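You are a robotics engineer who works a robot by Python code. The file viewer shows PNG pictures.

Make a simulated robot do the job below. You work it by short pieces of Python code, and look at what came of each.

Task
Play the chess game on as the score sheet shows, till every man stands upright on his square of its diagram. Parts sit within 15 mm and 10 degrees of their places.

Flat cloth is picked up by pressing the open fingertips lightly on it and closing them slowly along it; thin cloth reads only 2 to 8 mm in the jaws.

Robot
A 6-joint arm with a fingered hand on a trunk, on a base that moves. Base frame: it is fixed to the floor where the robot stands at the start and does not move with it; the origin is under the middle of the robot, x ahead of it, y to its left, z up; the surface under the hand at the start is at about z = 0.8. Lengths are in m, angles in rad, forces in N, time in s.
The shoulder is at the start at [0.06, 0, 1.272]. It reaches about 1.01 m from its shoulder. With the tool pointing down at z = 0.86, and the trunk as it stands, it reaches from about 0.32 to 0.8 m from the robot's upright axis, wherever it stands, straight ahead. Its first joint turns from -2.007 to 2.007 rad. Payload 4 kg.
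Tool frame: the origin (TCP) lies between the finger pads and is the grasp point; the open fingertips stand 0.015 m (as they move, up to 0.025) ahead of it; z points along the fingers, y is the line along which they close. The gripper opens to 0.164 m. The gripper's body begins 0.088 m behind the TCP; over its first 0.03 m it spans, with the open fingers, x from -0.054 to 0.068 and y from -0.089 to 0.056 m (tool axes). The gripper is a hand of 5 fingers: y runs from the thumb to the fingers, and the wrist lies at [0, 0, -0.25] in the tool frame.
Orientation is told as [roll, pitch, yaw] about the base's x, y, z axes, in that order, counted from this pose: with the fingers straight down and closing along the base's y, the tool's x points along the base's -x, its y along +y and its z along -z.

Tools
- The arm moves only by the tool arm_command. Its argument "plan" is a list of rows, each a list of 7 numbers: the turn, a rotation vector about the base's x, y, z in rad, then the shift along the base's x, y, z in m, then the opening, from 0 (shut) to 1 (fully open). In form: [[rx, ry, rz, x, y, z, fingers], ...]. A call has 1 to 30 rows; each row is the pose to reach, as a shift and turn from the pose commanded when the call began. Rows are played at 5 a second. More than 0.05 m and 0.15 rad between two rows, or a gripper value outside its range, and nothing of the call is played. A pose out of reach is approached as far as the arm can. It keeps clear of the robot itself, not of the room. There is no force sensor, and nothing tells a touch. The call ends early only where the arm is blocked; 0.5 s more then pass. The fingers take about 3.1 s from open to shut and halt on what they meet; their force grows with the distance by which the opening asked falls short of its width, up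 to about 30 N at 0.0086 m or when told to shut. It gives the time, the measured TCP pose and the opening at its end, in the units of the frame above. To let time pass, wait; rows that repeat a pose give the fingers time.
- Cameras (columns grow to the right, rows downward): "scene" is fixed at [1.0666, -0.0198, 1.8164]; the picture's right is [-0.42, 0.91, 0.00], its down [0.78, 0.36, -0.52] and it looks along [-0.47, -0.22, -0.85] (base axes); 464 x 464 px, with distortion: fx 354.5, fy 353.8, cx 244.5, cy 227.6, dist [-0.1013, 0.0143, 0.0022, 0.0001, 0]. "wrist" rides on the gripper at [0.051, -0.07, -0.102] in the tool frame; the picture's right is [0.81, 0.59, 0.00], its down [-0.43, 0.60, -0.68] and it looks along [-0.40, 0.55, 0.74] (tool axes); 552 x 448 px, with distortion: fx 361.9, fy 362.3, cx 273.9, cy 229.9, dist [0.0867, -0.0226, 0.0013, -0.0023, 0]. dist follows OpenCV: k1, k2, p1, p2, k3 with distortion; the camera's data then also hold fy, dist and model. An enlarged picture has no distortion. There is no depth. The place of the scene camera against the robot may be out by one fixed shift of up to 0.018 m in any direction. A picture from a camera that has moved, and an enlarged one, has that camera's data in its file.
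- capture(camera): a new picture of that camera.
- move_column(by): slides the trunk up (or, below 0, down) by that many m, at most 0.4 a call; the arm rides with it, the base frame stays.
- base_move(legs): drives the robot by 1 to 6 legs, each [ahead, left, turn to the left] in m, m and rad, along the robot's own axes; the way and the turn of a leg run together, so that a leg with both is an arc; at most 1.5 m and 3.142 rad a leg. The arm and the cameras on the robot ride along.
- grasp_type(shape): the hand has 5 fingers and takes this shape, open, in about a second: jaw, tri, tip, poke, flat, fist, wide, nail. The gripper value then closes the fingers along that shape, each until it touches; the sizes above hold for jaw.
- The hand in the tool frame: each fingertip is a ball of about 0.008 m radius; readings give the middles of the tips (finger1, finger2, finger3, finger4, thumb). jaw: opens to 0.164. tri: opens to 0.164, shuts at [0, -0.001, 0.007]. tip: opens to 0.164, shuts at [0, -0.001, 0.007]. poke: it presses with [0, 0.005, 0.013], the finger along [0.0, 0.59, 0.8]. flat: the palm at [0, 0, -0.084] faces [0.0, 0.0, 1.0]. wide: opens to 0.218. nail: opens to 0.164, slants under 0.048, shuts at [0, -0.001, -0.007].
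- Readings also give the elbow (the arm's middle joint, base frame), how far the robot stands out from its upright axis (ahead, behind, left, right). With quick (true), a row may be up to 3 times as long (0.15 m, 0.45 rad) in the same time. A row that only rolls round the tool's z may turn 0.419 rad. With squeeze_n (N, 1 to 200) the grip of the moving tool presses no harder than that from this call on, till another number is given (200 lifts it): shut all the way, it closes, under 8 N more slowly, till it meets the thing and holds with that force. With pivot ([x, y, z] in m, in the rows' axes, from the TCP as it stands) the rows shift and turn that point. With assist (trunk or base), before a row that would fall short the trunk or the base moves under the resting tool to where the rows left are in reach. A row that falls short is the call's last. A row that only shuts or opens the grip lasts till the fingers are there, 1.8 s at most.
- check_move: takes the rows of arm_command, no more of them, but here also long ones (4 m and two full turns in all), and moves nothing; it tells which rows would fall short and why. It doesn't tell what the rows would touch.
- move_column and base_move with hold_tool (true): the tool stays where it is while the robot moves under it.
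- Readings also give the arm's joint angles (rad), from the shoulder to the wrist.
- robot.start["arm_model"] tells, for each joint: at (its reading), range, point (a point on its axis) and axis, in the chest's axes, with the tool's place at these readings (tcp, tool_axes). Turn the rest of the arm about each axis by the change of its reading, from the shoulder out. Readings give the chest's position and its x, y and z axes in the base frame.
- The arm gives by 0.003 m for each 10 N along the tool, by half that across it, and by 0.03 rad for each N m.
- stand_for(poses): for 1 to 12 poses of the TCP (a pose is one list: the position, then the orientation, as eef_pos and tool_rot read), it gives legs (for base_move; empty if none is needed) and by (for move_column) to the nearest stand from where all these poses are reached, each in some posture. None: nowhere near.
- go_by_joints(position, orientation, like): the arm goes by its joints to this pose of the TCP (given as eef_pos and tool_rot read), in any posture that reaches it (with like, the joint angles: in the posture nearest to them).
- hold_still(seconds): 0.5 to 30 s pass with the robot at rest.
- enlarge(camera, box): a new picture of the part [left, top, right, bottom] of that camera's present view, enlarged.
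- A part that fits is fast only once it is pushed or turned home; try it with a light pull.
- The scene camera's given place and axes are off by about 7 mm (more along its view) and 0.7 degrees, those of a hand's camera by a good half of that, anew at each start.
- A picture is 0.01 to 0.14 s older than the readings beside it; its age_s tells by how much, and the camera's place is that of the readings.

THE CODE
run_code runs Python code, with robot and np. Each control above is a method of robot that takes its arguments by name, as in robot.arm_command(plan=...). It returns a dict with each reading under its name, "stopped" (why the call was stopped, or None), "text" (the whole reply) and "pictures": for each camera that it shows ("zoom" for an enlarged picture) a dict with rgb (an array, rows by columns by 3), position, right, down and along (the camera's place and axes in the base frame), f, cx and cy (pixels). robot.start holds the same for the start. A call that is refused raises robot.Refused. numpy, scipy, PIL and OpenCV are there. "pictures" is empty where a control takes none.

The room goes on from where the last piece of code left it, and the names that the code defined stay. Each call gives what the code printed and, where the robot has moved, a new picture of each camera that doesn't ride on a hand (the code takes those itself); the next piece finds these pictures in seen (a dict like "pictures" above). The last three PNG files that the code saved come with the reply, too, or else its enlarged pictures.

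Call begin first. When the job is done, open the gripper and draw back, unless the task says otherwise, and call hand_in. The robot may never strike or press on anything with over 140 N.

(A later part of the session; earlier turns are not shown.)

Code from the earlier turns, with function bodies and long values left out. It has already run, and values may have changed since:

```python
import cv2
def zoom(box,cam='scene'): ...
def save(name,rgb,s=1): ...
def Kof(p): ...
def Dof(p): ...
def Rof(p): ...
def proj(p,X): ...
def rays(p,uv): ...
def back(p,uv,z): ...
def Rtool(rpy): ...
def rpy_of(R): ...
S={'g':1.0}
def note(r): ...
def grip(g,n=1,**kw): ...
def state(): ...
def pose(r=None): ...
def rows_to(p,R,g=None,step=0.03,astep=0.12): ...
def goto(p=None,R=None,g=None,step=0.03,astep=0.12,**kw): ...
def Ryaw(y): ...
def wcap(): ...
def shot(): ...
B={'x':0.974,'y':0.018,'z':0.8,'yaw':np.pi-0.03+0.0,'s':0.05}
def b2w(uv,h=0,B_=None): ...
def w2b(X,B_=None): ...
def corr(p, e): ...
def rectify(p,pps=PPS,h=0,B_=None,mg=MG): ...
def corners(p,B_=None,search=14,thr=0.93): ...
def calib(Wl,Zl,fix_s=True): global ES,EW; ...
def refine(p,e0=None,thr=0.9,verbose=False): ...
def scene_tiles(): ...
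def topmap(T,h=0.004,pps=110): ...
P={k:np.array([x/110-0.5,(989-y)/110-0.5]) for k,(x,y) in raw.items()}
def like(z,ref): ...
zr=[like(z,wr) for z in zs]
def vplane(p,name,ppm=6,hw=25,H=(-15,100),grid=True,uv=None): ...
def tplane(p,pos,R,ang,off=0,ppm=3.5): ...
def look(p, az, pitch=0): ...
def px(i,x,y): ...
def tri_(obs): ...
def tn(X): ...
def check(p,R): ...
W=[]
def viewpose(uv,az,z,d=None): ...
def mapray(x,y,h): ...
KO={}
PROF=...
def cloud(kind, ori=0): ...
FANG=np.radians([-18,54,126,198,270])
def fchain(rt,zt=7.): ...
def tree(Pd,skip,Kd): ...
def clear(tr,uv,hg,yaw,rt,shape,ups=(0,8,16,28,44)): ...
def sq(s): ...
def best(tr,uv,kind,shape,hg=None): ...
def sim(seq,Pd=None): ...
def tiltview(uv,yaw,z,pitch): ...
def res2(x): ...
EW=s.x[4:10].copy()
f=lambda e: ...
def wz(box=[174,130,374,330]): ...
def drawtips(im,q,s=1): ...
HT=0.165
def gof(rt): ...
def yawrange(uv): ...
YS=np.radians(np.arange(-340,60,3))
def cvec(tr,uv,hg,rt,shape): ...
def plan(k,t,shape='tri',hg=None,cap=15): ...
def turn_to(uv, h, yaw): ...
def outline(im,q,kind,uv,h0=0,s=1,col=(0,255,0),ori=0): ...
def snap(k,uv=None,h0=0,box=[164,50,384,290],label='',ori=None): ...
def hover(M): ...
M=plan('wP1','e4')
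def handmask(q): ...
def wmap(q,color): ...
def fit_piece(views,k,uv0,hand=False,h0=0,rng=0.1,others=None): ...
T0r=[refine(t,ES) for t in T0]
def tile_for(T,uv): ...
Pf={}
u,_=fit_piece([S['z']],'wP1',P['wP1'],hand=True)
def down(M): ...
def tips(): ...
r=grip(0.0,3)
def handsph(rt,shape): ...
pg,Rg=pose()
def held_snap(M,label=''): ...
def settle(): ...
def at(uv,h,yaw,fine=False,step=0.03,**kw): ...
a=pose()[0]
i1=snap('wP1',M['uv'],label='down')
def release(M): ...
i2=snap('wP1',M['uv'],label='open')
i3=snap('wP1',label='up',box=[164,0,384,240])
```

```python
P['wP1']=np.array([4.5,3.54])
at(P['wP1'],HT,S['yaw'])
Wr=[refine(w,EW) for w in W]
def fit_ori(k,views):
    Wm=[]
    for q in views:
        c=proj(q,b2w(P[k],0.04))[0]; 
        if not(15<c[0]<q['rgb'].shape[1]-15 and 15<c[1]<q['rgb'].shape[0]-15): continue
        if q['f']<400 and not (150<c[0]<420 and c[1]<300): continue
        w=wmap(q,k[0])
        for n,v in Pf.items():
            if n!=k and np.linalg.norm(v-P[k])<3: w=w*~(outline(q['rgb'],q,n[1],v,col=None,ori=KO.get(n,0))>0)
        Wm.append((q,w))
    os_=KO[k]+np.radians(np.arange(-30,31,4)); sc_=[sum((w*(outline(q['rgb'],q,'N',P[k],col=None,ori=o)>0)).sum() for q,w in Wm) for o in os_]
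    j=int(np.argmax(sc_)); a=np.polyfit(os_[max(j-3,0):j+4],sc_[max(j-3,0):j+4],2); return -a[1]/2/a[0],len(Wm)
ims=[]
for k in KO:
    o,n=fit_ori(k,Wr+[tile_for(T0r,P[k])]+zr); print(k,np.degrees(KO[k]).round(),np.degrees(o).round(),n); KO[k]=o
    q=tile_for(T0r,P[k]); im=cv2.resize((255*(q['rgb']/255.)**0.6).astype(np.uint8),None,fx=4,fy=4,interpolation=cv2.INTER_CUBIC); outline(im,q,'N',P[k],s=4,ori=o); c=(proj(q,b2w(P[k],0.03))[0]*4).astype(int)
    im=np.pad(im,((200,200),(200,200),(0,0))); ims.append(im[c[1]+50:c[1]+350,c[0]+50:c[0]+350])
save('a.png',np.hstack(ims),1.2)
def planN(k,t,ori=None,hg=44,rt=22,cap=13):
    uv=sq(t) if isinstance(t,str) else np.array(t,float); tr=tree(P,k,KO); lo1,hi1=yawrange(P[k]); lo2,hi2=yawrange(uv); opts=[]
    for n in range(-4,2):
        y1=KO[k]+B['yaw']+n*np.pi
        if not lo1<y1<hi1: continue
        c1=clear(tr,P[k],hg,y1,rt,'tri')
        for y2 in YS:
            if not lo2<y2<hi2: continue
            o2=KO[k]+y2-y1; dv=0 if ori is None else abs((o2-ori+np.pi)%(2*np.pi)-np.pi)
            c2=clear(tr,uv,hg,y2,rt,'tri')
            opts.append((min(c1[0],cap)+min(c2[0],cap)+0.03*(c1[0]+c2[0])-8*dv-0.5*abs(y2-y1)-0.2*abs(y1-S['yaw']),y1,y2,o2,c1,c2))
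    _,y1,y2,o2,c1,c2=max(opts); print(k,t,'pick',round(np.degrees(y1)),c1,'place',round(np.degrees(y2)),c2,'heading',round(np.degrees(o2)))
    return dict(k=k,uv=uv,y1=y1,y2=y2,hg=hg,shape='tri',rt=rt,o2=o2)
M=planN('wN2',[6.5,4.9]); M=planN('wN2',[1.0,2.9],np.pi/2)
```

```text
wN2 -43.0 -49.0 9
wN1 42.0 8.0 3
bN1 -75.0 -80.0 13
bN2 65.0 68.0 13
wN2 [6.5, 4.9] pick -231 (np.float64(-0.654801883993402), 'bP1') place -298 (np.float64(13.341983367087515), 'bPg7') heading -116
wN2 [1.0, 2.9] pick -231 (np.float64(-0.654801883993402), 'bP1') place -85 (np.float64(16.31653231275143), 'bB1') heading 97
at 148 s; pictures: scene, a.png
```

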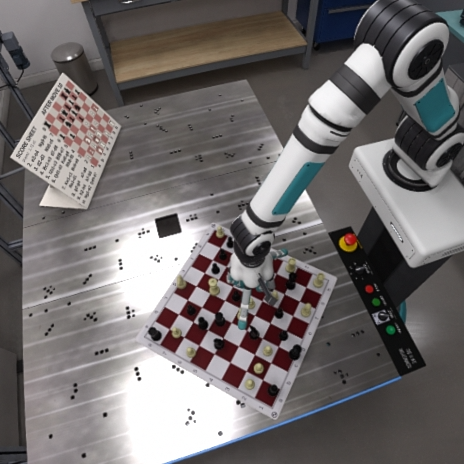

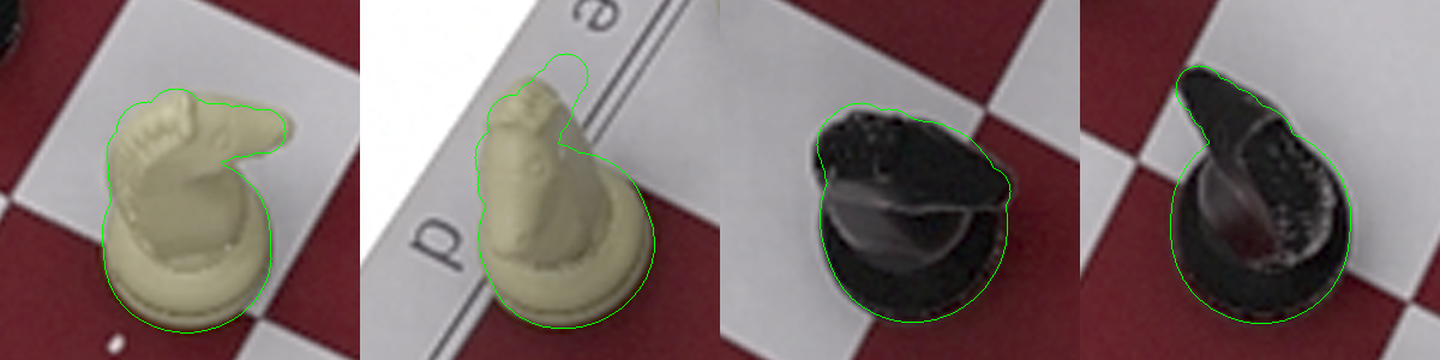

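```python
KO['wN1']=np.radians(215); o,n=fit_ori('wN1',Wr+[tile_for(T0r,P['wN1'])]+zr); KO['wN1']=o; print(np.degrees(o))
def anyplan(k,t,**kw):
    if k[1]=='N': return planN(k,t,(np.pi/2 if k[0]=='w' else -np.pi/2) if isinstance(t,str) else kw.pop('ori',None),**kw)
    return plan(k,t,**kw)
def simseq(seq):
    Ps={k:v.copy() for k,v in P.items()}; Ks=dict(KO); ys=S['yaw']
    try:
        for k,t in seq:
            m=anyplan(k,t); P[k]=m['uv']; S['yaw']=m['y2']
            if 'o2' in m: KO[k]=m['o2']
    finally:
        P.update(Ps); KO.update(Ks); S['yaw']=ys
seq=[('bP1',[0.3,3.2]),('wN2',[7.3,5.4]),('bN2','f6'),('wP4','d3'),('bB1',[2.2,7.6]),('bN1','c6'),('wB1','e3'),('wK',[1.3,3.9]),('bP3','d6'),('wN2','c3'),('bB1','e7'),('wQ','d2'),('bK','g8'),('bR1','f8'),('wK','c1'),('wR1','d1'),('bB2','e6'),('wP3','g4'),('bP1','a6'),('wP2','h4'),('bP2','b5'),('wN1','e2'),('bQ','d7')]
simseq(seq)
```

```text
209.0896633171004
bP1 [0.3, 3.2] pick -85 14.0 wQ place -49 16.2 wPc2
wN2 [7.3, 5.4] pick -231 (np.float64(1.8817976491007986), 'wK') place -265 (np.float64(20.86133610550663), 'wQ') heading -83
bN2 f6 pick -114 (np.float64(-8.014862617709358), 'bK') place -256 (np.float64(14.470824010453338), 'wK') heading -74
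wP4 d3 pick -91 16.5 wP3 place -82 16.5 wB1
bB1 [2.2, 7.6] pick -88 18.3 wB1 place -124 29.0 bPc7
bN1 c6 pick -82 (np.float64(12.917594915731392), 'bR1') place -112 (np.float64(13.831791085642521), 'bPc7') heading -110
wB1 e3 pick -151 15.6 bR1 place -112 10.3 wP4
wK [1.3, 3.9] pick -133 24.1 bN2 place -169 35.0 None
bP3 d6 pick -259 16.5 bK place -187 13.3 bR1
wN2 c3 pick -265 (np.float64(20.86133610550663), 'wQ') place -118 (np.float64(13.402390277303006), 'wP4') heading 64
bB1 e7 pick -127 27.6 bPc7 place -133 16.4 bN2
wQ d2 pick -175 34.0 wR1 place -172 17.9 wP4
bK g8 pick -133 25.6 wQ place -112 31.1 wP2
bR1 f8 pick -37 14.5 wK place -142 16.0 bK
wK c1 pick -166 35.0 None place -166 14.8 wPc2
wR1 d1 pick -181 15.6 bQ place -181 5.9 wQ
bB2 e6 pick -187 22.3 wPa2 place -178 8.9 bPe5
wP3 g4 pick -277 23.1 bRa8 place -283 21.4 wPf3
bP1 a6 pick -274 29.7 wPa2 place -250 35.0 None
wP2 h4 pick -238 16.0 bK place -226 19.6 bQ
bP2 b5 pick -88 4.5 wBf1 place -157 20.8 bPe5
wN1 e2 pick -153 (np.float64(3.447001478112254), 'bPc7') place -241 (np.float64(2.8030123111229166), 'wQ') heading 121
bQ d7 pick -169 21.8 wN1 place -157 15.2 bPf7
at 148 s; pictures: none, as the robot has not moved
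```

```python
def listN(k,Pd,uv=None,ori=None):
    tr=tree(Pd,k,KO); uv=Pd[k] if uv is None else uv; ori=KO[k] if ori is None else ori
    for n in (-2,-1):
        y=ori+B['yaw']+n*np.pi
        print(k,round(np.degrees(y)),[ (d,round(c[0],1),c[1]) for d in (-18,-12,-6,0,6,12,18) for c in [clear(tr,uv,45,y+np.radians(d),21,'tri')]])
np.set_printoptions(legacy='1.25')
Pd=dict(P); Pd['bP1']=np.array([0.3,3.2]); listN('wN2',Pd); listN('bN2',Pd); listN('bN1',Pd)
Pd['wK']=np.array([0.4,4.0]); listN('wN2',Pd); listN('bN2',Pd)
```

```text
wN2 -231 [(-18, 21.3, 'bPg7'), (-12, 20.5, 'bPg7'), (-6, 11.6, 'wK'), (0, 1.8, 'wK'), (6, -8.0, 'wK'), (12, -9.2, 'wK'), (18, -8.6, 'wK')]
wN2 -51 [(-18, -2.8, 'wQ'), (-12, -8.9, 'wQ'), (-6, -8.5, 'wQ'), (0, -9.0, 'wQ'), (6, -2.9, 'wQ'), (12, 7.1, 'wQ'), (18, 17.0, 'wQ')]
bN2 -114 [(-18, 4.3, 'wP1'), (-12, 5.5, 'wP1'), (-6, 0.2, 'bK'), (0, -8.4, 'bK'), (6, -8.3, 'bK'), (12, -4.5, 'bK'), (18, 7.7, 'bK')]
bN2 66 [(-18, 2.5, 'wPb2'), (-12, 3.0, 'wPb2'), (-6, 8.6, 'wPb2'), (0, -2.2, 'bR1'), (6, -6.0, 'bR1'), (12, -1.7, 'bR1'), (18, -6.3, 'bR1')]
bN1 -262 [(-18, 9.6, 'wP3'), (-12, 9.2, 'wP3'), (-6, 12.8, 'bR1'), (0, 10.5, 'wPb2'), (6, 8.8, 'wPb2'), (12, 12.6, 'wPb2'), (18, 12.5, 'wP4')]
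bN1 -82 [(-18, 9.6, 'bB1'), (-12, 8.9, 'bB1'), (-6, 11.3, 'bB1'), (0, 9.6, 'bN2'), (6, -1.3, 'bN2'), (12, -7.9, 'bN2'), (18, -9.0, 'bN2')]
wN2 -231 [(-18, 21.3, 'bPg7'), (-12, 20.5, 'bPg7'), (-6, 20.3, 'bPg7'), (0, 20.7, 'bPg7'), (6, 17.1, 'wQ'), (12, 7.2, 'wQ'), (18, -2.8, 'wQ')]
wN2 -51 [(-18, -2.8, 'wQ'), (-12, -8.9, 'wQ'), (-6, -8.5, 'wQ'), (0, -9.0, 'wQ'), (6, -2.9, 'wQ'), (12, 7.1, 'wQ'), (18, 17.0, 'wQ')]
bN2 -114 [(-18, 4.3, 'wP1'), (-12, 5.5, 'wP1'), (-6, 0.2, 'bK'), (0, -8.4, 'bK'), (6, -8.3, 'bK'), (12, -4.5, 'bK'), (18, 7.7, 'bK')]
bN2 66 [(-18, 2.5, 'wPb2'), (-12, 3.0, 'wPb2'), (-6, 8.6, 'wPb2'), (0, -2.2, 'bR1'), (6, -6.0, 'bR1'), (12, -1.7, 'bR1'), (18, -6.3, 'bR1')]
at 148 s; pictures: none, as the robot has not moved
```

```python
GO=np.array([0,0.0012,0])   # where a held man sits, tool axes
def tcp_uv(uv,yaw,M=None):
    g=M.get('go',GO) if M else GO
    return w2b(b2w(uv)[0]-Ryaw(yaw)@g)[0]
def topof(k): return (PROF[k[1]][-1][0] if k[1]!='N' else 60)/1000
def planN(k,t,ori=None,hg=44,rt=22,cap=11,ds=(-9,-6,-3,0,3,6,9),ow=8):
    uv=sq(t) if isinstance(t,str) else np.array(t,float); tr=tree(P,k,KO); lo1,hi1=yawrange(P[k]); opts=[]
    c2=cvec(tr,uv,hg,rt,'tri')
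    for n in range(-5,3):
      for d in ds:
        ya=KO[k]+B['yaw']+n*np.pi; y1=ya+np.radians(d)
        if not lo1<y1<hi1: continue
        c1=clear(tr,P[k],hg,y1,rt,'tri')
        for y2,c in zip(YS,c2):
            o2=KO[k]+y2-ya; dv=0 if ori is None else abs((o2-ori+np.pi)%(2*np.pi)-np.pi)
            opts.append((min(c1[0],cap)+min(c,cap)+0.03*(c1[0]+c)-ow*dv-0.5*abs(y2-y1)-0.2*abs(y1-S['yaw'])-0.3*abs(d),y1,y2,o2,c1,d))
    _,y1,y2,o2,c1,d=max(opts); c2=clear(tr,uv,hg,y2,rt,'tri')
    print(k,t,'pick',round(np.degrees(y1)),'d',d,round(c1[0],1),c1[1],'place',round(np.degrees(y2)),round(c2[0],1),c2[1],'heading',round(np.degrees(o2)))
    return dict(k=k,uv=uv,y1=y1,y2=y2,hg=hg,shape='tri',rt=rt,o2=o2,go=np.array([0,0.002,0]))
IM=[]
def show():
    if IM:
        n=len(IM); c=min(n,4) if n!=6 else 3; ims=IM+[IM[0]*0]*((-n)%c)
        save('a.png',np.vstack([np.hstack([i[:448,60:500] for i in ims[j:j+c]]) for j in range(0,len(ims),c)]))
def pick(M,N=4):
    k=M['k']; hover(M); settle()
    IM.append(snap(k,label=k+' hover',box=[154,0,394,250]))
    u,s_=fit_piece([S['z']],k,P[k],hand=True,others=P); d=(u-P[k])*50; print(' hover fit',d.round(1),round(s_,2))
    if np.linalg.norm(d)>4.5 or s_<0.35: raise RuntimeError('man not where expected')
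    P[k]=P[k]+0.5*(u-P[k]); t=tcp_uv(P[k],M['y1'],M)
    at(t,topof(k)+0.018,M['y1']); at(t,(M['hg']+7)/1000,M['y1'],step=0.009); settle(); print(' down',((pose()[0]-b2w(t,(M['hg']+7)/1000)[0])*1000).round(1),tips())
    grip(0.0,1,squeeze_n=N); grip(0.0,2); M['w']=S['r']['grip_width']; M['hgrasp']=pose()[0][2]-B['z']; print(' shut',M['w'],tips())
    IM.append(snap(k,label='shut'))
    M['rel']=M.get('go',GO)+[0,0,M['hgrasp']]
    if M['w']<0.004: raise RuntimeError('nothing held')
def lift(M):
    goto(S['cmd'][0]+[0,0,0.018],step=0.006)
    at(w2b(S['cmd'][0]+S['off'])[0],M['hgrasp']+0.112,M['y1'],step=0.02); print(' lifted',S['r']['grip_width'])
    if abs(S['r']['grip_width']-M['w'])>0.004: IM.append(held_snap(M,'lifted')); raise RuntimeError('grip changed')
def carry(M):
    t=tcp_uv(M['uv'],M['y2'],M); turn_to(t,M['hgrasp']+0.112,M['y2'])
    at(t,M['hgrasp']+0.085,M['y2'],fine=True)
    e=at(t,M['hgrasp']+0.012,M['y2'],step=0.015,fine=True); print(' above',e,S['r']['grip_width']); IM.append(held_snap(M,'above'))
def put(M,dz=-0.0003):
    k=M['k']; t=tcp_uv(M['uv'],M['y2'],M); e=pose()[0][2]-B['z']-M['hgrasp']-dz
    goto(S['cmd'][0]-[0,0,e],step=0.003); settle(); print(' set',((pose()[0]-b2w(t,M['hgrasp'])[0])*1000).round(1),S['r']['grip_width'])
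    release(M); grip(S['g'],1); P[k]=M['uv'].copy()
    if 'o2' in M: KO[k]=M['o2']
    if min(t[0] for t in tips())<M['rt']-2.5: print(tips()); grip(S['g'],3)
    at(t,topof(k)+0.026,M['y2'],step=0.009); settle()
    IM.append(snap(k,label='left',box=[154,0,394,250]))
    u,s_=fit_piece([S['z']],k,P[k],hand=True,others=P); d=(u-P[k])*50; print(' left at',d.round(1),round(s_,2)); 
    if np.linalg.norm(d)>7 or s_<0.35: raise RuntimeError('check the placed man')
    P[k]=P[k]+0.7*(u-P[k]); at(t,HT,M['y2'])
def do(k,t,**kw):
    global M
    M=anyplan(k,t,**kw)
    try: pick(M); lift(M); carry(M); put(M)
    finally: show()
IM.clear(); do('bP1',[0.4,3.3])
```

```text
bP1 [0.4, 3.3] pick -85 14.0 wQ place -16 24.1 wB1
 hover fit [-0.8  0.2] 0.69
 down [-0.5  0.7  0.4] [(21.1, 7.0), (21.3, 6.9), (21.5, 6.5)]
 shut 0.0091 [(11.8, 6.8), (12.2, 7.4), (13.4, 6.4)]
 lifted 0.0091
 above [ 0.   0.4 -1. ] 0.0089
 set [ 1.5 -0.3  0.8] 0.0089
 left at [2.4 1.8] 0.79
at 175 s; pictures: scene, a.png
```

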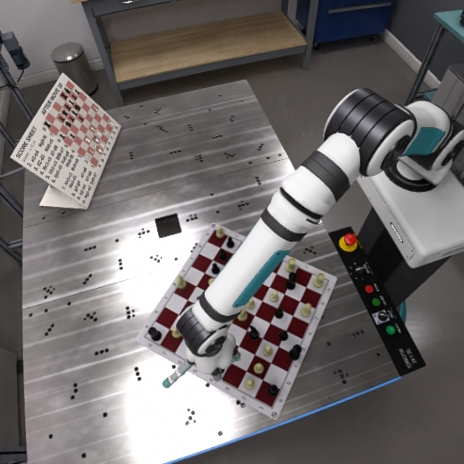

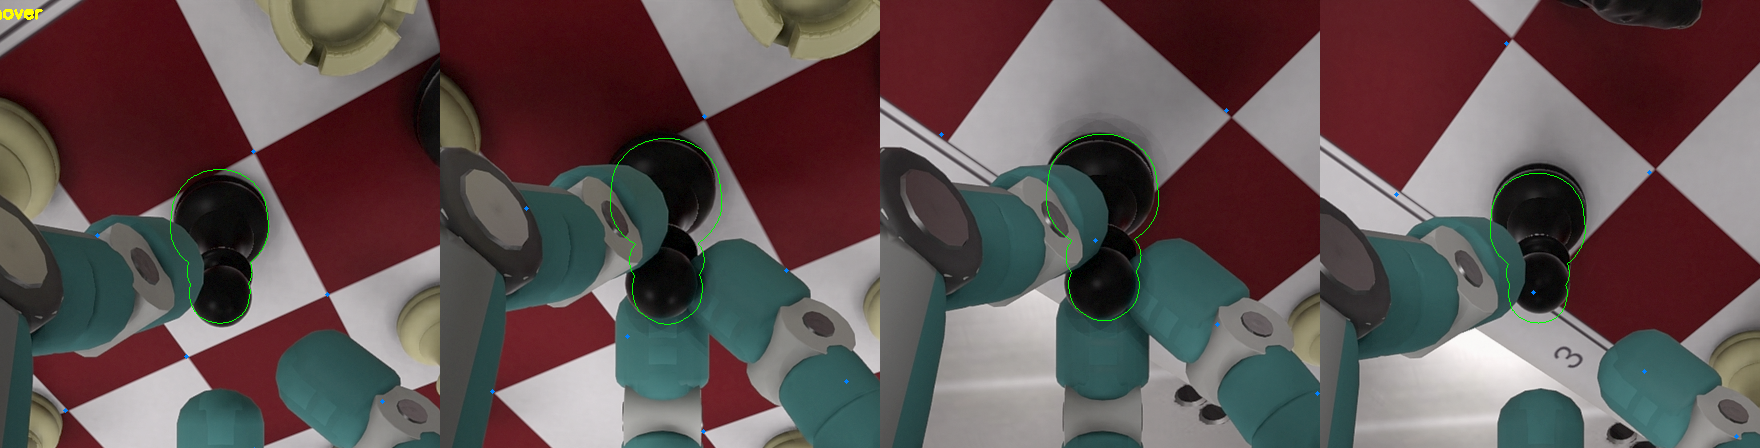

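```python
GO=np.array([0,0.0007,0])
def show():
    if IM:
        n=len(IM); c=min(n,4) if n!=6 else 3; ims=IM+[IM[0]*0]*((-n)%c)
        save('a.png',np.vstack([np.hstack([np.vstack([i[:24,:440],i[24:448,60:500]]) for i in ims[j:j+c]]) for j in range(0,len(ims),c)]))
IM.clear(); M=planN('wN2',[7.3,5.4],np.radians(-90))
try:
    pick(M,N=5); goto(S['cmd'][0]+[0,0,0.012],step=0.004); IM.append(held_snap(M,'lifted')); print(tips(),S['r']['grip_width'],S['r']['fingertips'])
finally: show()
```

```text
wN2 [7.3, 5.4] pick -237 d -6 11.5 wK place -271 17.9 wQ heading -89
 hover fit [1.3 1. ] 0.84
 down [ 0.1 -0.3  0.1] [(21.8, 6.0), (22.4, 7.0), (22.0, 6.4)]
 shut 0.01 [(13.0, 5.8), (13.3, 6.9), (12.4, 6.6)]
[(13.0, 5.8), (13.3, 6.9), (12.4, 6.6)] 0.01 [[0.0939, -0.0312, 0.0031], [0.0072, 0.0108, 0.0058], [-0.0075, 0.011, 0.0069], [-0.101, -0.0328, -0.0013], [0.0004, -0.0124, 0.0066]]
at 188 s; pictures: scene, a.png
```

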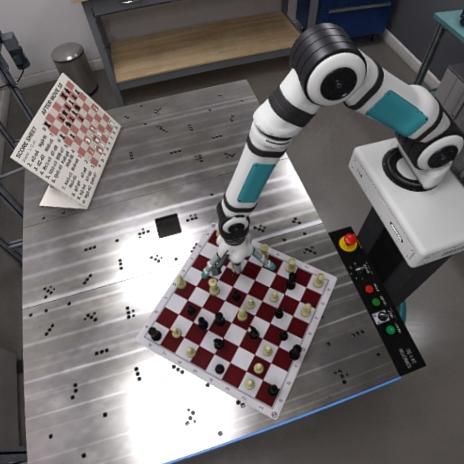

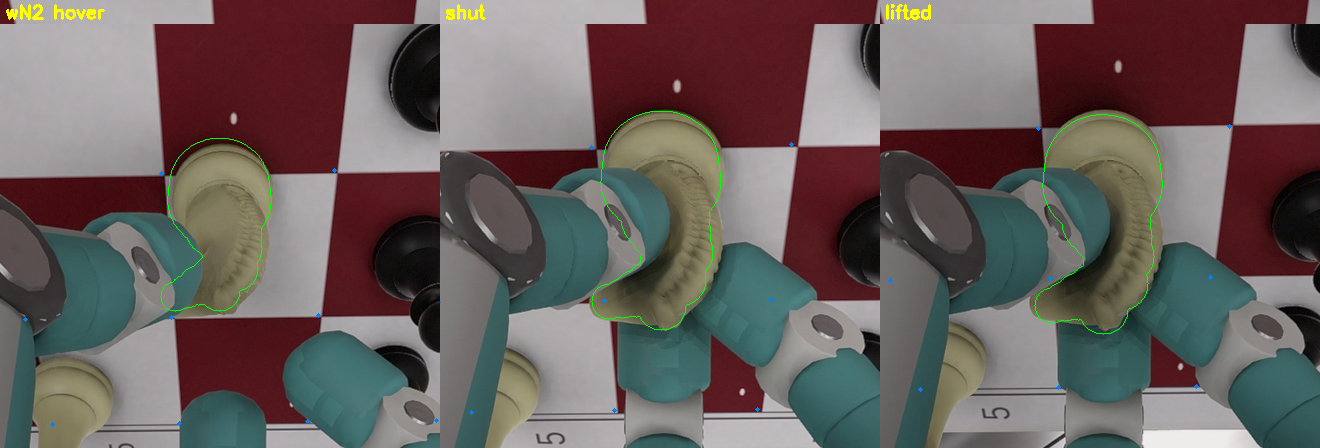

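```python
def idle():
    t=np.array(S['r']['fingertips'])[[0,3]]*1000; return [(round(float(np.hypot(a[0],a[1]))),round(float(a[2]))) for a in t]
print(idle())
at(w2b(S['cmd'][0]+S['off'])[0],M['hgrasp']+0.112,M['y1'],step=0.02); print(idle(),tips())
for i in range(4): note(robot.hold_still(seconds=2)); print(idle(),tips())
for i in range(3): grip(0.0,2); print(idle(),tips())
```

```text
[(99, 3), (106, -1)]
[(99, 4), (106, -1)] [(13.1, 6.5), (13.4, 6.9), (12.4, 6.6)]
[(99, 4), (106, -1)] [(13.1, 6.5), (13.4, 6.9), (12.4, 6.6)]
[(99, 4), (106, -1)] [(13.1, 6.5), (13.4, 6.9), (12.4, 6.6)]
[(99, 4), (106, -1)] [(12.3, 5.5), (13.4, 6.9), (12.4, 6.6)]
[(99, 4), (106, -1)] [(12.3, 5.5), (13.4, 6.9), (12.4, 6.6)]
[(99, 4), (106, -1)] [(14.3, 6.2), (13.4, 7.1), (12.4, 6.6)]
[(99, 4), (106, -1)] [(14.3, 6.2), (13.4, 7.1), (12.4, 6.6)]
[(99, 4), (106, -1)] [(14.3, 6.2), (13.4, 7.1), (12.4, 6.6)]
at 199 s; pictures: scene
```

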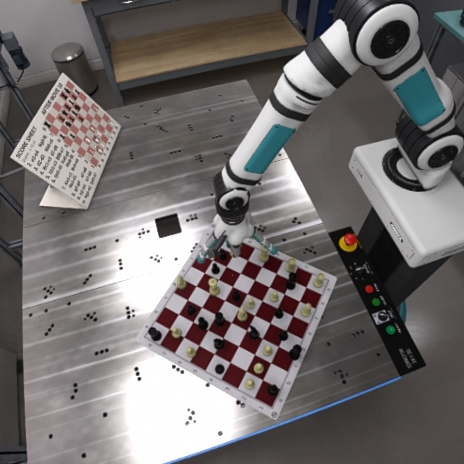

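```python
IDLE=[(119,-11),(107,-2),(96,6)]
def ichain(r,z):
    f=(119-r)/23.; return [np.array([r,z],float),np.array([105-17*f,-26+14*f]),np.array([82-9*f,-49+6*f]),np.array([46,-87.])]
def handsph(rt,shape):
    o=[]
    for i,an in enumerate(FANG):
        chs=[ichain(*x) for x in IDLE] if shape!='jaw' and i in (0,3) else [fchain(rt)]
        for ch in chs:
            for (a,b,r0,r1) in zip(ch[:-1],ch[1:],[9.5,10,10],[10,10,10]):
                for s in np.linspace(0,1,5,endpoint=False):
                    q=a+(b-a)*s; o.append([q[0]*np.cos(an),q[0]*np.sin(an),q[1],r0+(r1-r0)*s])
    o+= [[0,0,-114,30]]+[[35*np.cos(a),35*np.sin(a),-100,18] for a in FANG]+[[51,-70,-112,25]]
    return np.array(o)
print(clear(tree(P,'wN2',KO),M['uv'],M['hg'],M['y2'],M['rt'],'tri'))
M['go']=np.array([0,0.001,0]); M['rel'][1]=0.001
IM.clear()
if clear(tree(P,'wN2',KO),M['uv'],M['hg'],M['y2'],M['rt'],'tri')[0]>7:
    try: carry(M); print(idle()); put(M); print(idle())
    finally: show()
```

```text
(17.661414159733763, 'bPg7')
 above [-0.6 -1.   0. ] 0.0091
[(99, 4), (106, -1)]
 set [-1.   0.5 -0.9] 0.0095
 left at [-1.3 -0.1] 0.78
[(118, -10), (119, -11)]
at 211 s; pictures: scene, a.png
```

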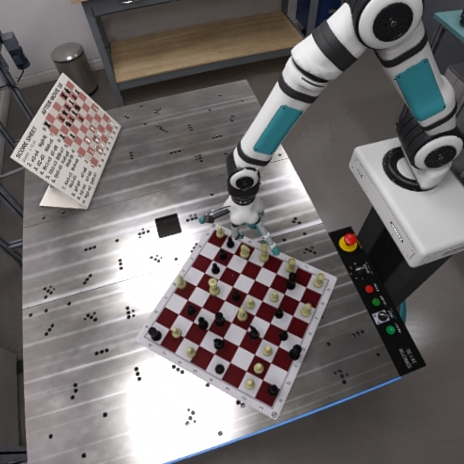

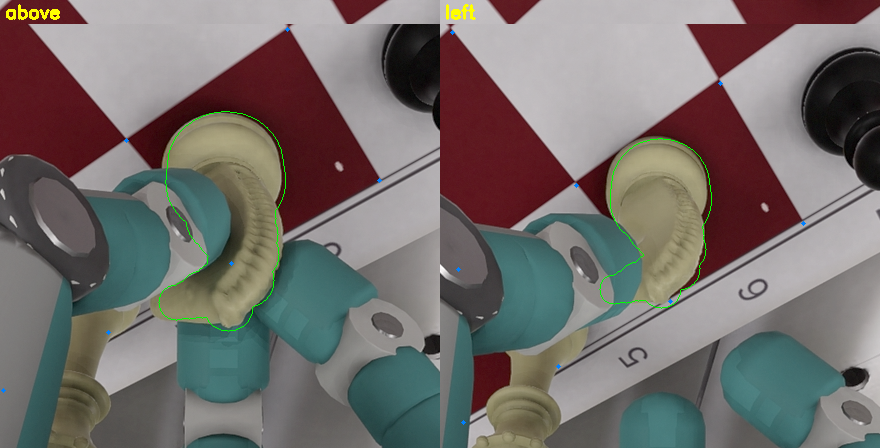

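```python
KO['wN2']=np.radians(-93)
seq=[('bN2','f6'),('wP4','d3'),('bB1',[2.2,7.6]),('bN1','c6'),('wB1','e3'),('wK',[1.4,4.1]),('bP3','d6'),('wN2','c3'),('bB1','e7'),('wQ','d2'),('bK','g8'),('bR1','f8'),('wK','c1'),('wR1','d1'),('bB2','e6'),('wP3','g4'),('bP1','a6'),('wP2','h4'),('bP2','b5'),('wN1','e2'),('bQ','d7')]
simseq(seq)
```

```text
bN2 f6 pick -120 d -6 0.3 bK place -259 12.3 wK heading -77
wP4 d3 pick 26 15.8 bPc7 place -37 10.8 wPf3
bB1 [2.2, 7.6] pick -88 18.2 wB1 place -124 29.0 bPc7
bN1 c6 pick -265 d -3 12.6 wPb2 place -265 11.1 bR1 heading -83
wB1 e3 pick -151 15.6 bR1 place -112 10.3 wP4
wK [1.4, 4.1] pick -82 23.1 bN2 place -85 21.4 bR1
bP3 d6 pick -259 16.5 bK place -187 13.3 bR1
wN2 c3 pick -275 d 0 14.5 wQ place -115 12.4 wP4 heading 67
bB1 e7 pick -127 24.9 wN1 place -133 16.5 bN2
wQ d2 pick -175 33.6 wPf3 place -172 17.9 wP4
bK g8 pick -133 25.6 wQ place -112 31.1 wP2
bR1 f8 pick -82 8.1 wP4 place -136 12.4 bK
wK c1 pick -184 33.0 bP1 place -166 14.8 wPc2
wR1 d1 pick -151 15.4 wBf1 place -181 5.9 wQ
bB2 e6 pick -187 22.3 wPa2 place -178 8.9 bPe5
wP3 g4 pick -280 19.3 bRa8 place -280 15.4 wPf3
bP1 a6 pick -277 21.9 wPa2 place -247 35.0 None
wP2 h4 pick -238 16.0 bK place -226 19.6 bQ
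bP2 b5 pick -238 1.4 wQ place -271 15.3 bN1
wN1 e2 pick 18 d -9 29.6 bB1 place -91 5.8 wQ heading 91
bQ d7 pick -256 30.9 wP3 place -271 13.6 bPc7
at 211 s; pictures: none, as the robot has not moved
```

```python
for X1 in ([6.4,3.5],[1.6,7.6]):
    print('----',X1)
    X2=[2.2,7.6] if X1[0]>4 else [6.4,3.6]
    seq=[('bK',X1),('bN2','f6'),('wP4','d3'),('bB1',X2),('bN1','c6'),('bP2',[0.3,4.5]),('wB1','e3'),('wK',[1.6,3.7]),('bP3','d6'),('wN2','c3'),('bB1','e7'),('wQ','d2'),('bK','g8'),('bR1','f8'),('wK','c1'),('wR1','d1'),('bB2','e6'),('wP3','g4'),('bP2','a6'),('wP2','h4'),('bP1','b5'),('wN1','e2'),('bQ','d7')]
    simseq(seq)
```

```text
---- [6.4, 3.5]
bK [6.4, 3.5] pick -181 20.5 bP3 place -181 16.6 wQ
bN2 f6 pick -117 d -3 6.4 wP1 place -259 12.3 wK heading -77
wP4 d3 pick 26 15.8 bPc7 place -37 10.8 wPf3
bB1 [2.2, 7.6] pick -88 18.2 wB1 place -124 29.0 bPc7
bN1 c6 pick -265 d -3 12.6 wPb2 place -265 11.1 bR1 heading -83
bP2 [0.3, 4.5] pick -136 14.0 bK place -115 18.2 bP1
wB1 e3 pick -151 15.6 bR1 place -199 12.6 wP1
wK [1.6, 3.7] pick -136 18.7 bPf7 place -160 31.1 wP1
bP3 d6 pick -160 15.2 wPc2 place -187 13.3 bR1
wN2 c3 pick -104 d -9 0.6 wQ place -277 11.4 wK heading -275
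bB1 e7 pick -127 24.9 wN1 place -133 16.5 bN2
wQ d2 pick -205 24.6 bK place -172 17.9 wP4
bK g8 pick -133 25.4 wPf3 place -112 31.1 wP2
bR1 f8 pick -247 9.8 wN2 place -136 12.4 bK
wK c1 pick -163 29.2 wP1 place -166 14.8 wPc2
wR1 d1 pick -151 15.4 wBf1 place -181 5.9 wQ
bB2 e6 pick -187 22.3 wPa2 place -178 8.9 bPe5
wP3 g4 pick -229 19.3 bRa8 place -280 15.4 wPf3
bP2 a6 pick -223 27.3 bP1 place -226 34.0 bRa8
wP2 h4 pick -235 15.1 bPh7 place -226 19.6 bQ
bP1 b5 pick -151 35.0 None place -157 20.8 bPe5
wN1 e2 pick 18 d -9 29.6 bB1 place -91 5.8 wQ heading 91
bQ d7 pick -256 30.9 wP3 place -271 13.6 bPc7
---- [1.6, 7.6]
bK [1.6, 7.6] pick -136 29.2 wBf1 place -139 16.4 bRa8
bN2 f6 pick -117 d -3 6.4 wP1 place -259 12.3 wK heading -77
wP4 d3 pick 26 15.8 bPc7 place -37 10.8 wPf3
bB1 [6.4, 3.6] pick -88 18.2 wB1 place -28 15.3 bQ
bN1 c6 pick -82 d 0 12.9 bR1 place -112 13.8 bPc7 heading -110
bP2 [0.3, 4.5] pick -136 17.5 bQ place -115 18.2 bP1
wB1 e3 pick -151 15.6 bR1 place -199 12.6 wP1
wK [1.6, 3.7] pick -136 18.7 bPf7 place -160 31.1 wP1
bP3 d6 pick -160 15.2 wPc2 place -187 13.3 bR1
wN2 c3 pick -266 d 9 5.6 bB1 place -97 8.3 wP4 heading 85
bB1 e7 pick -28 15.3 bQ place -1 15.2 bK
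wQ d2 pick 14 35.0 None place -16 15.1 wP4
bK g8 pick -103 16.4 bRa8 place -103 29.1 wP2
bR1 f8 pick -247 9.8 wN2 place -136 12.4 bK
wK c1 pick -163 29.2 wP1 place -166 14.8 wPc2
wR1 d1 pick -151 15.4 wBf1 place -181 5.9 wQ
bB2 e6 pick -187 22.3 wPa2 place -178 8.9 bPe5
wP3 g4 pick -229 19.3 bRa8 place -280 15.4 wPf3
bP2 a6 pick -223 27.3 bP1 place -226 34.0 bRa8
wP2 h4 pick -235 15.1 bPh7 place -226 19.6 bQ
bP1 b5 pick -151 35.0 None place -157 20.8 bPe5
wN1 e2 pick 18 d -9 29.6 bB1 place -91 5.8 wQ heading 91
bQ d7 pick -256 30.9 wP3 place -271 13.6 bPc7
at 211 s; pictures: none, as the robot has not moved
```

```python
seq=[('bK',[1.7,7.6]),('bN2','f6'),('wP4','d3'),('bB1',[5.2,7.7]),('bN1','c6'),('bP2',[0.3,4.5]),('wB1','e3'),('wK',[1.4,3.8]),('bP3','d6'),('wN2','c3'),('bB1','e7'),('wQ','d2'),('bK','g8'),('bR1','f8'),('wK','c1')]
simseq(seq)
print('=====')
IM.clear(); M=anyplan('bK',[1.7,7.6])
try:
    pick(M,N=5); print(idle()); goto(S['cmd'][0]+[0,0,0.012],step=0.004); IM.append(held_snap(M,'lifted')); print(tips(),S['r']['grip_width'])
finally: show()
```

```text
bK [1.7, 7.6] pick -136 29.2 wBf1 place -136 19.5 bRa8
bN2 f6 pick -117 d -3 6.4 wP1 place -259 12.3 wK heading -77
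wP4 d3 pick 26 15.8 bPc7 place -37 10.8 wPf3
bB1 [5.2, 7.7] pick -88 18.2 wB1 place -82 18.2 bPg7
bN1 c6 pick -82 d 0 12.9 bR1 place -112 13.8 bPc7 heading -110
bP2 [0.3, 4.5] pick -115 21.7 bP3 place -115 18.2 bP1
wB1 e3 pick -7 19.4 wP1 place 23 13.6 wPf3
wK [1.4, 3.8] pick -79 19.5 wN1 place -67 23.5 bP1
bP3 d6 pick -160 15.2 wPc2 place -187 13.3 bR1
wN2 c3 pick -275 d 0 14.5 wQ place -112 11.4 wP4 heading 70
bB1 e7 pick -124 22.8 wN1 place -133 16.5 bN2
wQ d2 pick -175 33.6 wPf3 place -172 17.9 wP4
bK g8 pick -112 18.3 bRa8 place -112 31.1 wP2
bR1 f8 pick -244 9.0 wP4 place -136 12.4 bK
wK c1 pick -166 25.9 bP2 place -166 14.8 wPc2
=====
bK [1.7, 7.6] pick -136 29.2 wBf1 place -136 19.5 bRa8
 hover fit [ 1.3 -1.3] 0.76
 down [-0.1  1.1  0.2] [(25.7, 6.9), (25.7, 6.9), (25.5, 6.5)]
 shut 0.0104 [(13.3, 6.2), (11.7, 7.3), (15.0, 6.8)]
[(102, 0), (103, 1)]
[(13.3, 6.2), (11.7, 7.3), (15.0, 6.8)] 0.0104
at 223 s; pictures: scene, a.png
```

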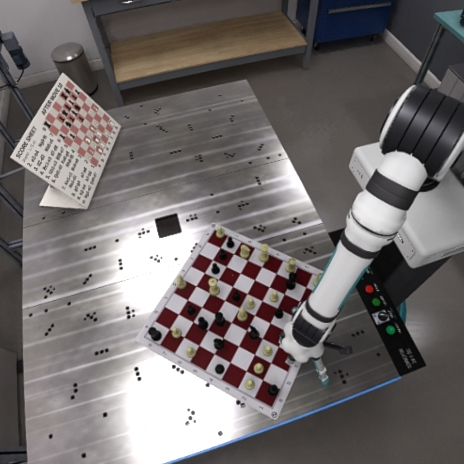

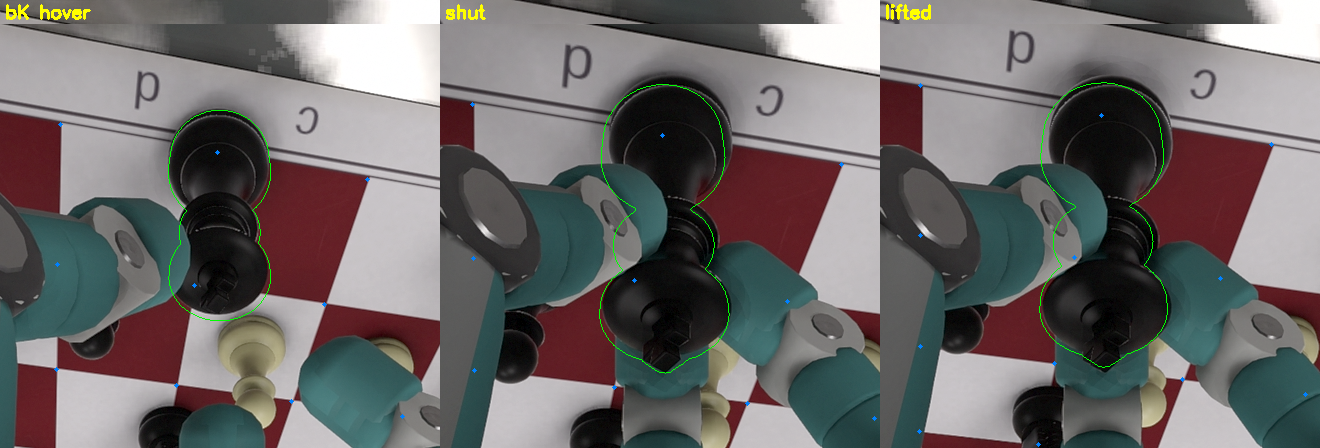

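```python
def lift2(M):
    at(w2b(S['cmd'][0]+S['off'])[0],M['hgrasp']+0.112,M['y1'],step=0.02); print(' lifted',S['r']['grip_width'])
IM.clear()
try: lift2(M); carry(M); put(M)
finally: show()
```

```text
lifted 0.0104
 above [-1.   0.3 -0.6] 0.0107
 set [0.1 0.6 0. ] 0.0107
 left at [ 1.9 -2.2] 0.79
at 239 s; pictures: scene, a.png
```

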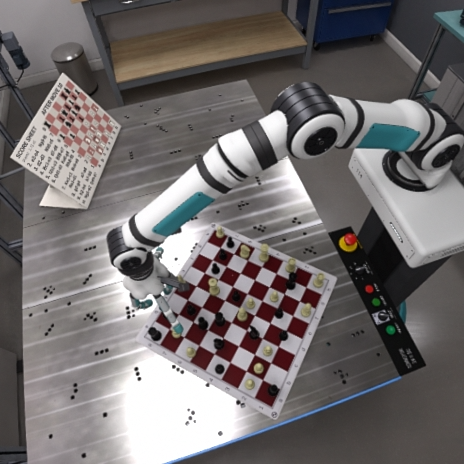

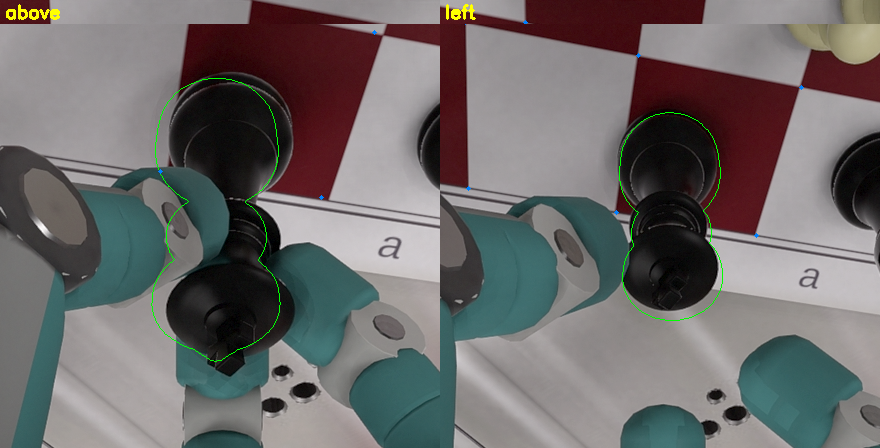

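```python
PROF['K']=[(0,16),(10,16),(15,11),(26,7),(44,5.5),(46,10.5),(47,11),(51,8.5),(55,7),(61,8),(67.5,12.3),(69.5,12.3),(72,5),(80,5),(84,2)]
def do(k,t,N=4,**kw):
    global M
    M=anyplan(k,t,**kw)
    if k[1]=='N': M['go']=np.array([0,0.001,0])
    tr=tree(P,k,KO); c=min(clear(tr,P[k],M['hg'],M['y1'],M['rt'],M['shape'])[0],clear(tr,M['uv'],M['hg'],M['y2'],M['rt'],M['shape'])[0])
    if c<5: raise RuntimeError('too tight')
    try: pick(M,N); print(' idle',idle()); lift(M); carry(M); put(M)
    finally: show()
IM.clear(); do('bN2','f6',hg=45,rt=21)
```

```text
bN2 f6 pick -117 d -3 6.6 wP1 place -262 11.5 wK heading -80
 hover fit [ 0.2 -0.8] 0.76
 down [0.  1.3 0.2] [(21.9, 6.1), (21.2, 5.7), (21.2, 7.3)]
 shut 0.0084 [(13.4, 7.1), (13.5, 6.8), (12.8, 6.4)]
 idle [(104, 1), (105, 0)]
 lifted 0.0078
 above [-0.6 -0.6 -0.6] 0.008
 set [-0.5  0.3  0.2] 0.0081
 left at [-1.   1.6] 0.79
at 266 s; pictures: scene, a.png
```

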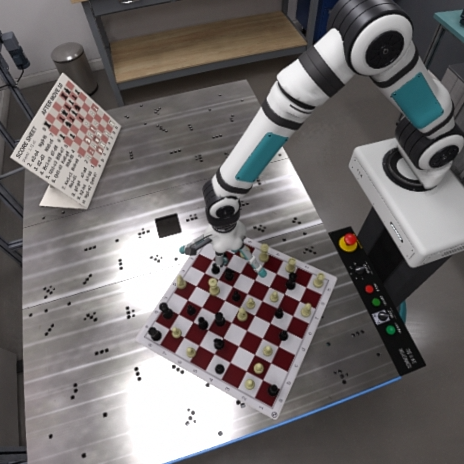

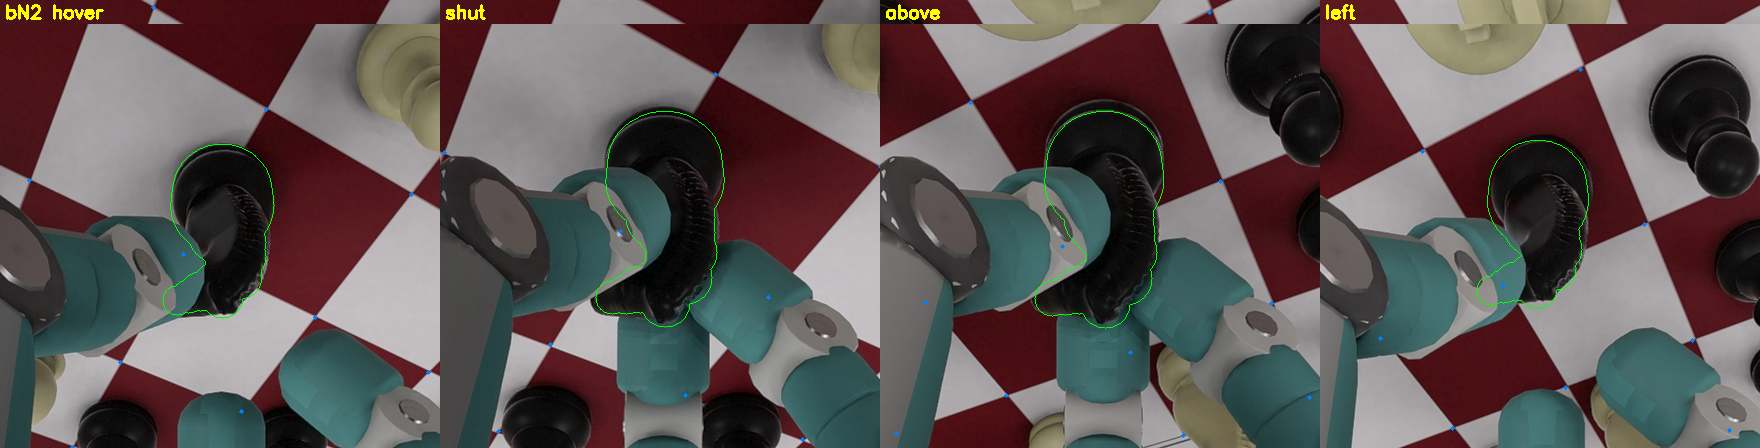

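```python
IM.clear(); do('wP4','d3'); do('bB1',[5.2,7.7])
```

```text
wP4 d3 pick 26 15.8 bPc7 place -37 10.8 wPf3
 hover fit [ 0.4 -1.2] 0.79
 down [-0.4  0.4  0.4] [(20.8, 6.9), (22.0, 6.8), (20.9, 7.2)]
 shut 0.0109 [(12.0, 7.3), (12.7, 5.9), (12.9, 6.1)]
 idle [(106, -1), (103, 0)]
 lifted 0.0111
 above [ 1.1 -0.1 -0.4] 0.0102
 set [ 0.3 -1.  -0.7] 0.0101
 left at [0.2 1.4] 0.76
bB1 [5.2, 7.7] pick -88 18.2 wB1 place -82 18.2 bPg7
 hover fit [-0.8  0.4] 0.79
 down [-0.3  1.1  1.5] [(22.8, 7.5), (23.2, 7.5), (23.8, 6.9)]
 shut 0.0116 [(14.7, 7.4), (14.2, 7.1), (13.1, 7.6)]
 idle [(106, -2), (106, -2)]
 lifted 0.0116
 above [-0.5  0.9 -0.1] 0.0116
 set [-0.1 -0.   0.6] 0.0121
 left at [0.7 1.3] 0.74
at 324 s; pictures: scene, a.png
```

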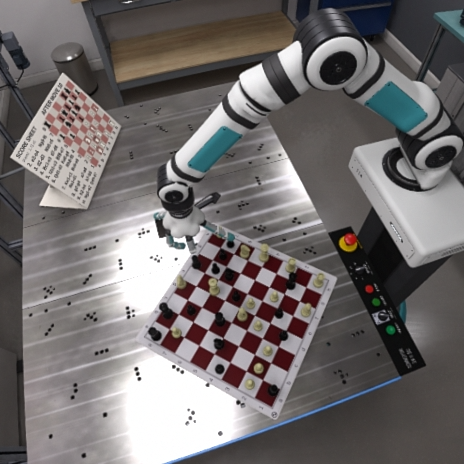

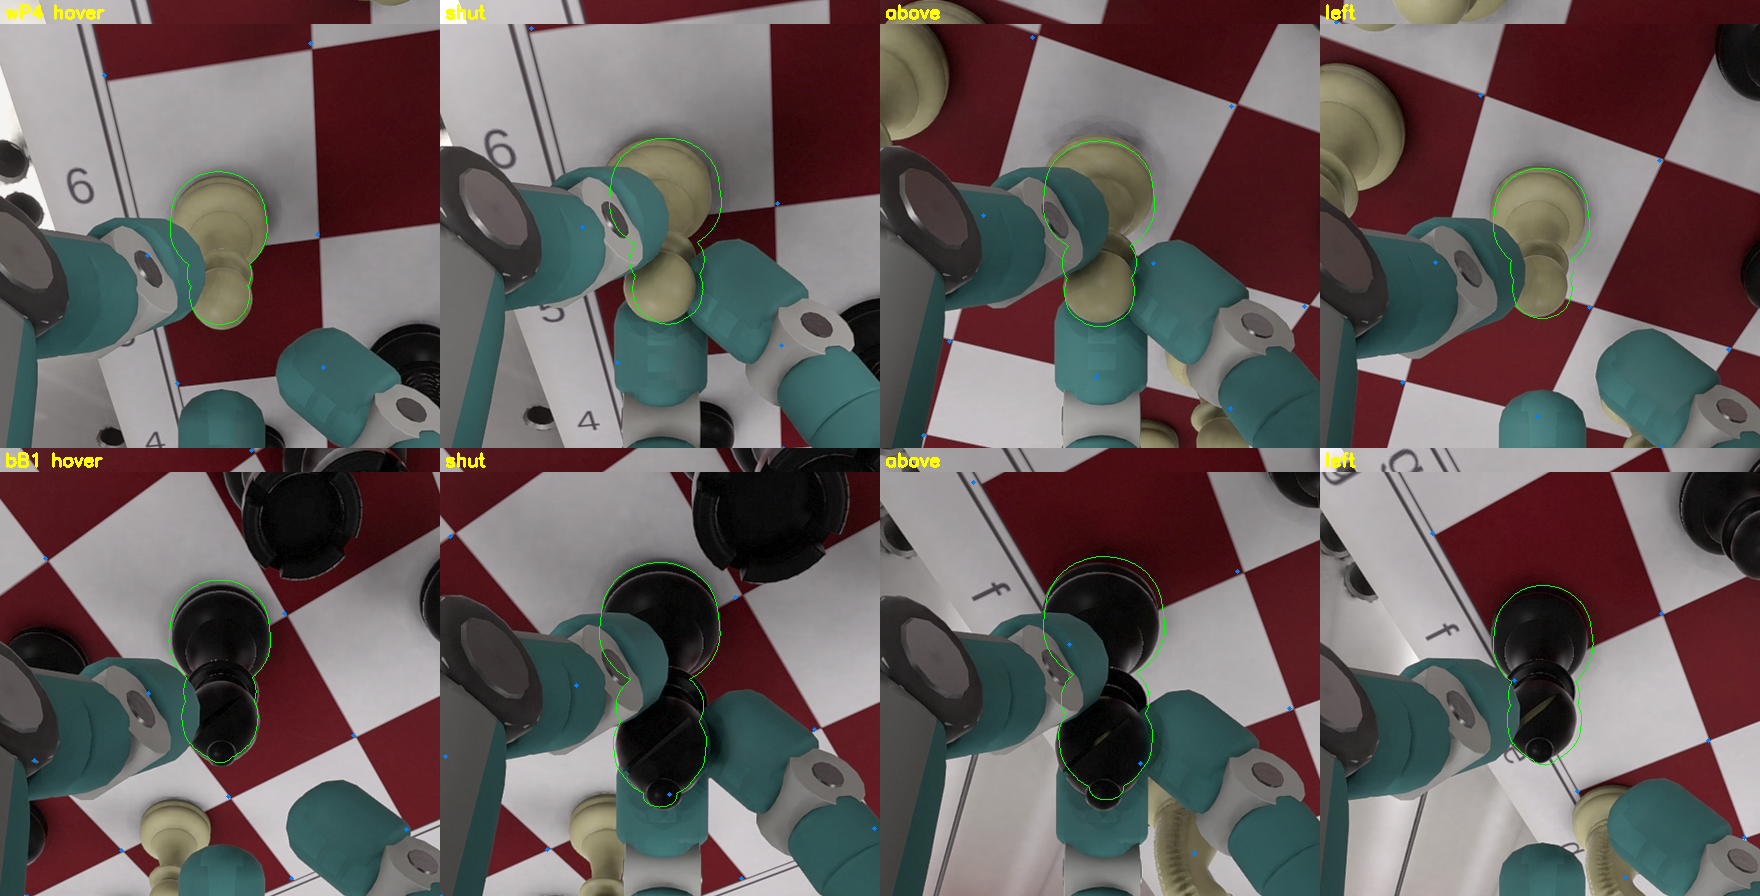

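```python
IM.clear(); do('bN1','c6',hg=45,rt=21,ow=16); do('bP2',[0.4,4.5])
```

```text
bN1 c6 pick -82 d 0 14.0 bR1 place -112 14.6 bPc7 heading -110
 hover fit [-0.7 -0.2] 0.74
 down [-0.3  0.  -1.3] [(21.1, 6.8), (21.0, 7.2), (21.0, 6.1)]
 shut 0.0105 [(11.5, 7.0), (13.0, 6.8), (14.4, 5.9)]
 idle [(103, 1), (104, 0)]
 lifted 0.0105
 above [-0.9  2.3 -0.2] 0.0108
 set [-1.3  0.6  0.3] 0.0107
 left at [3.4 1.8] 0.69
bP2 [0.4, 4.5] pick -115 21.7 bP3 place -112 15.8 bP1
 hover fit [-0.7  1.1] 0.74
 down [0.2 0.  1.2] [(21.1, 7.6), (20.3, 6.2), (21.4, 7.2)]
 shut 0.0093 [(13.5, 7.2), (13.0, 5.9), (12.0, 7.4)]
 idle [(107, 0), (104, 0)]
 lifted 0.0093
 above [-0.   0.3  0.4] 0.0094
 set [-1.  -0.6  0.8] 0.0094
 left at [0.8 0.2] 0.73
at 374 s; pictures: scene, a.png
```

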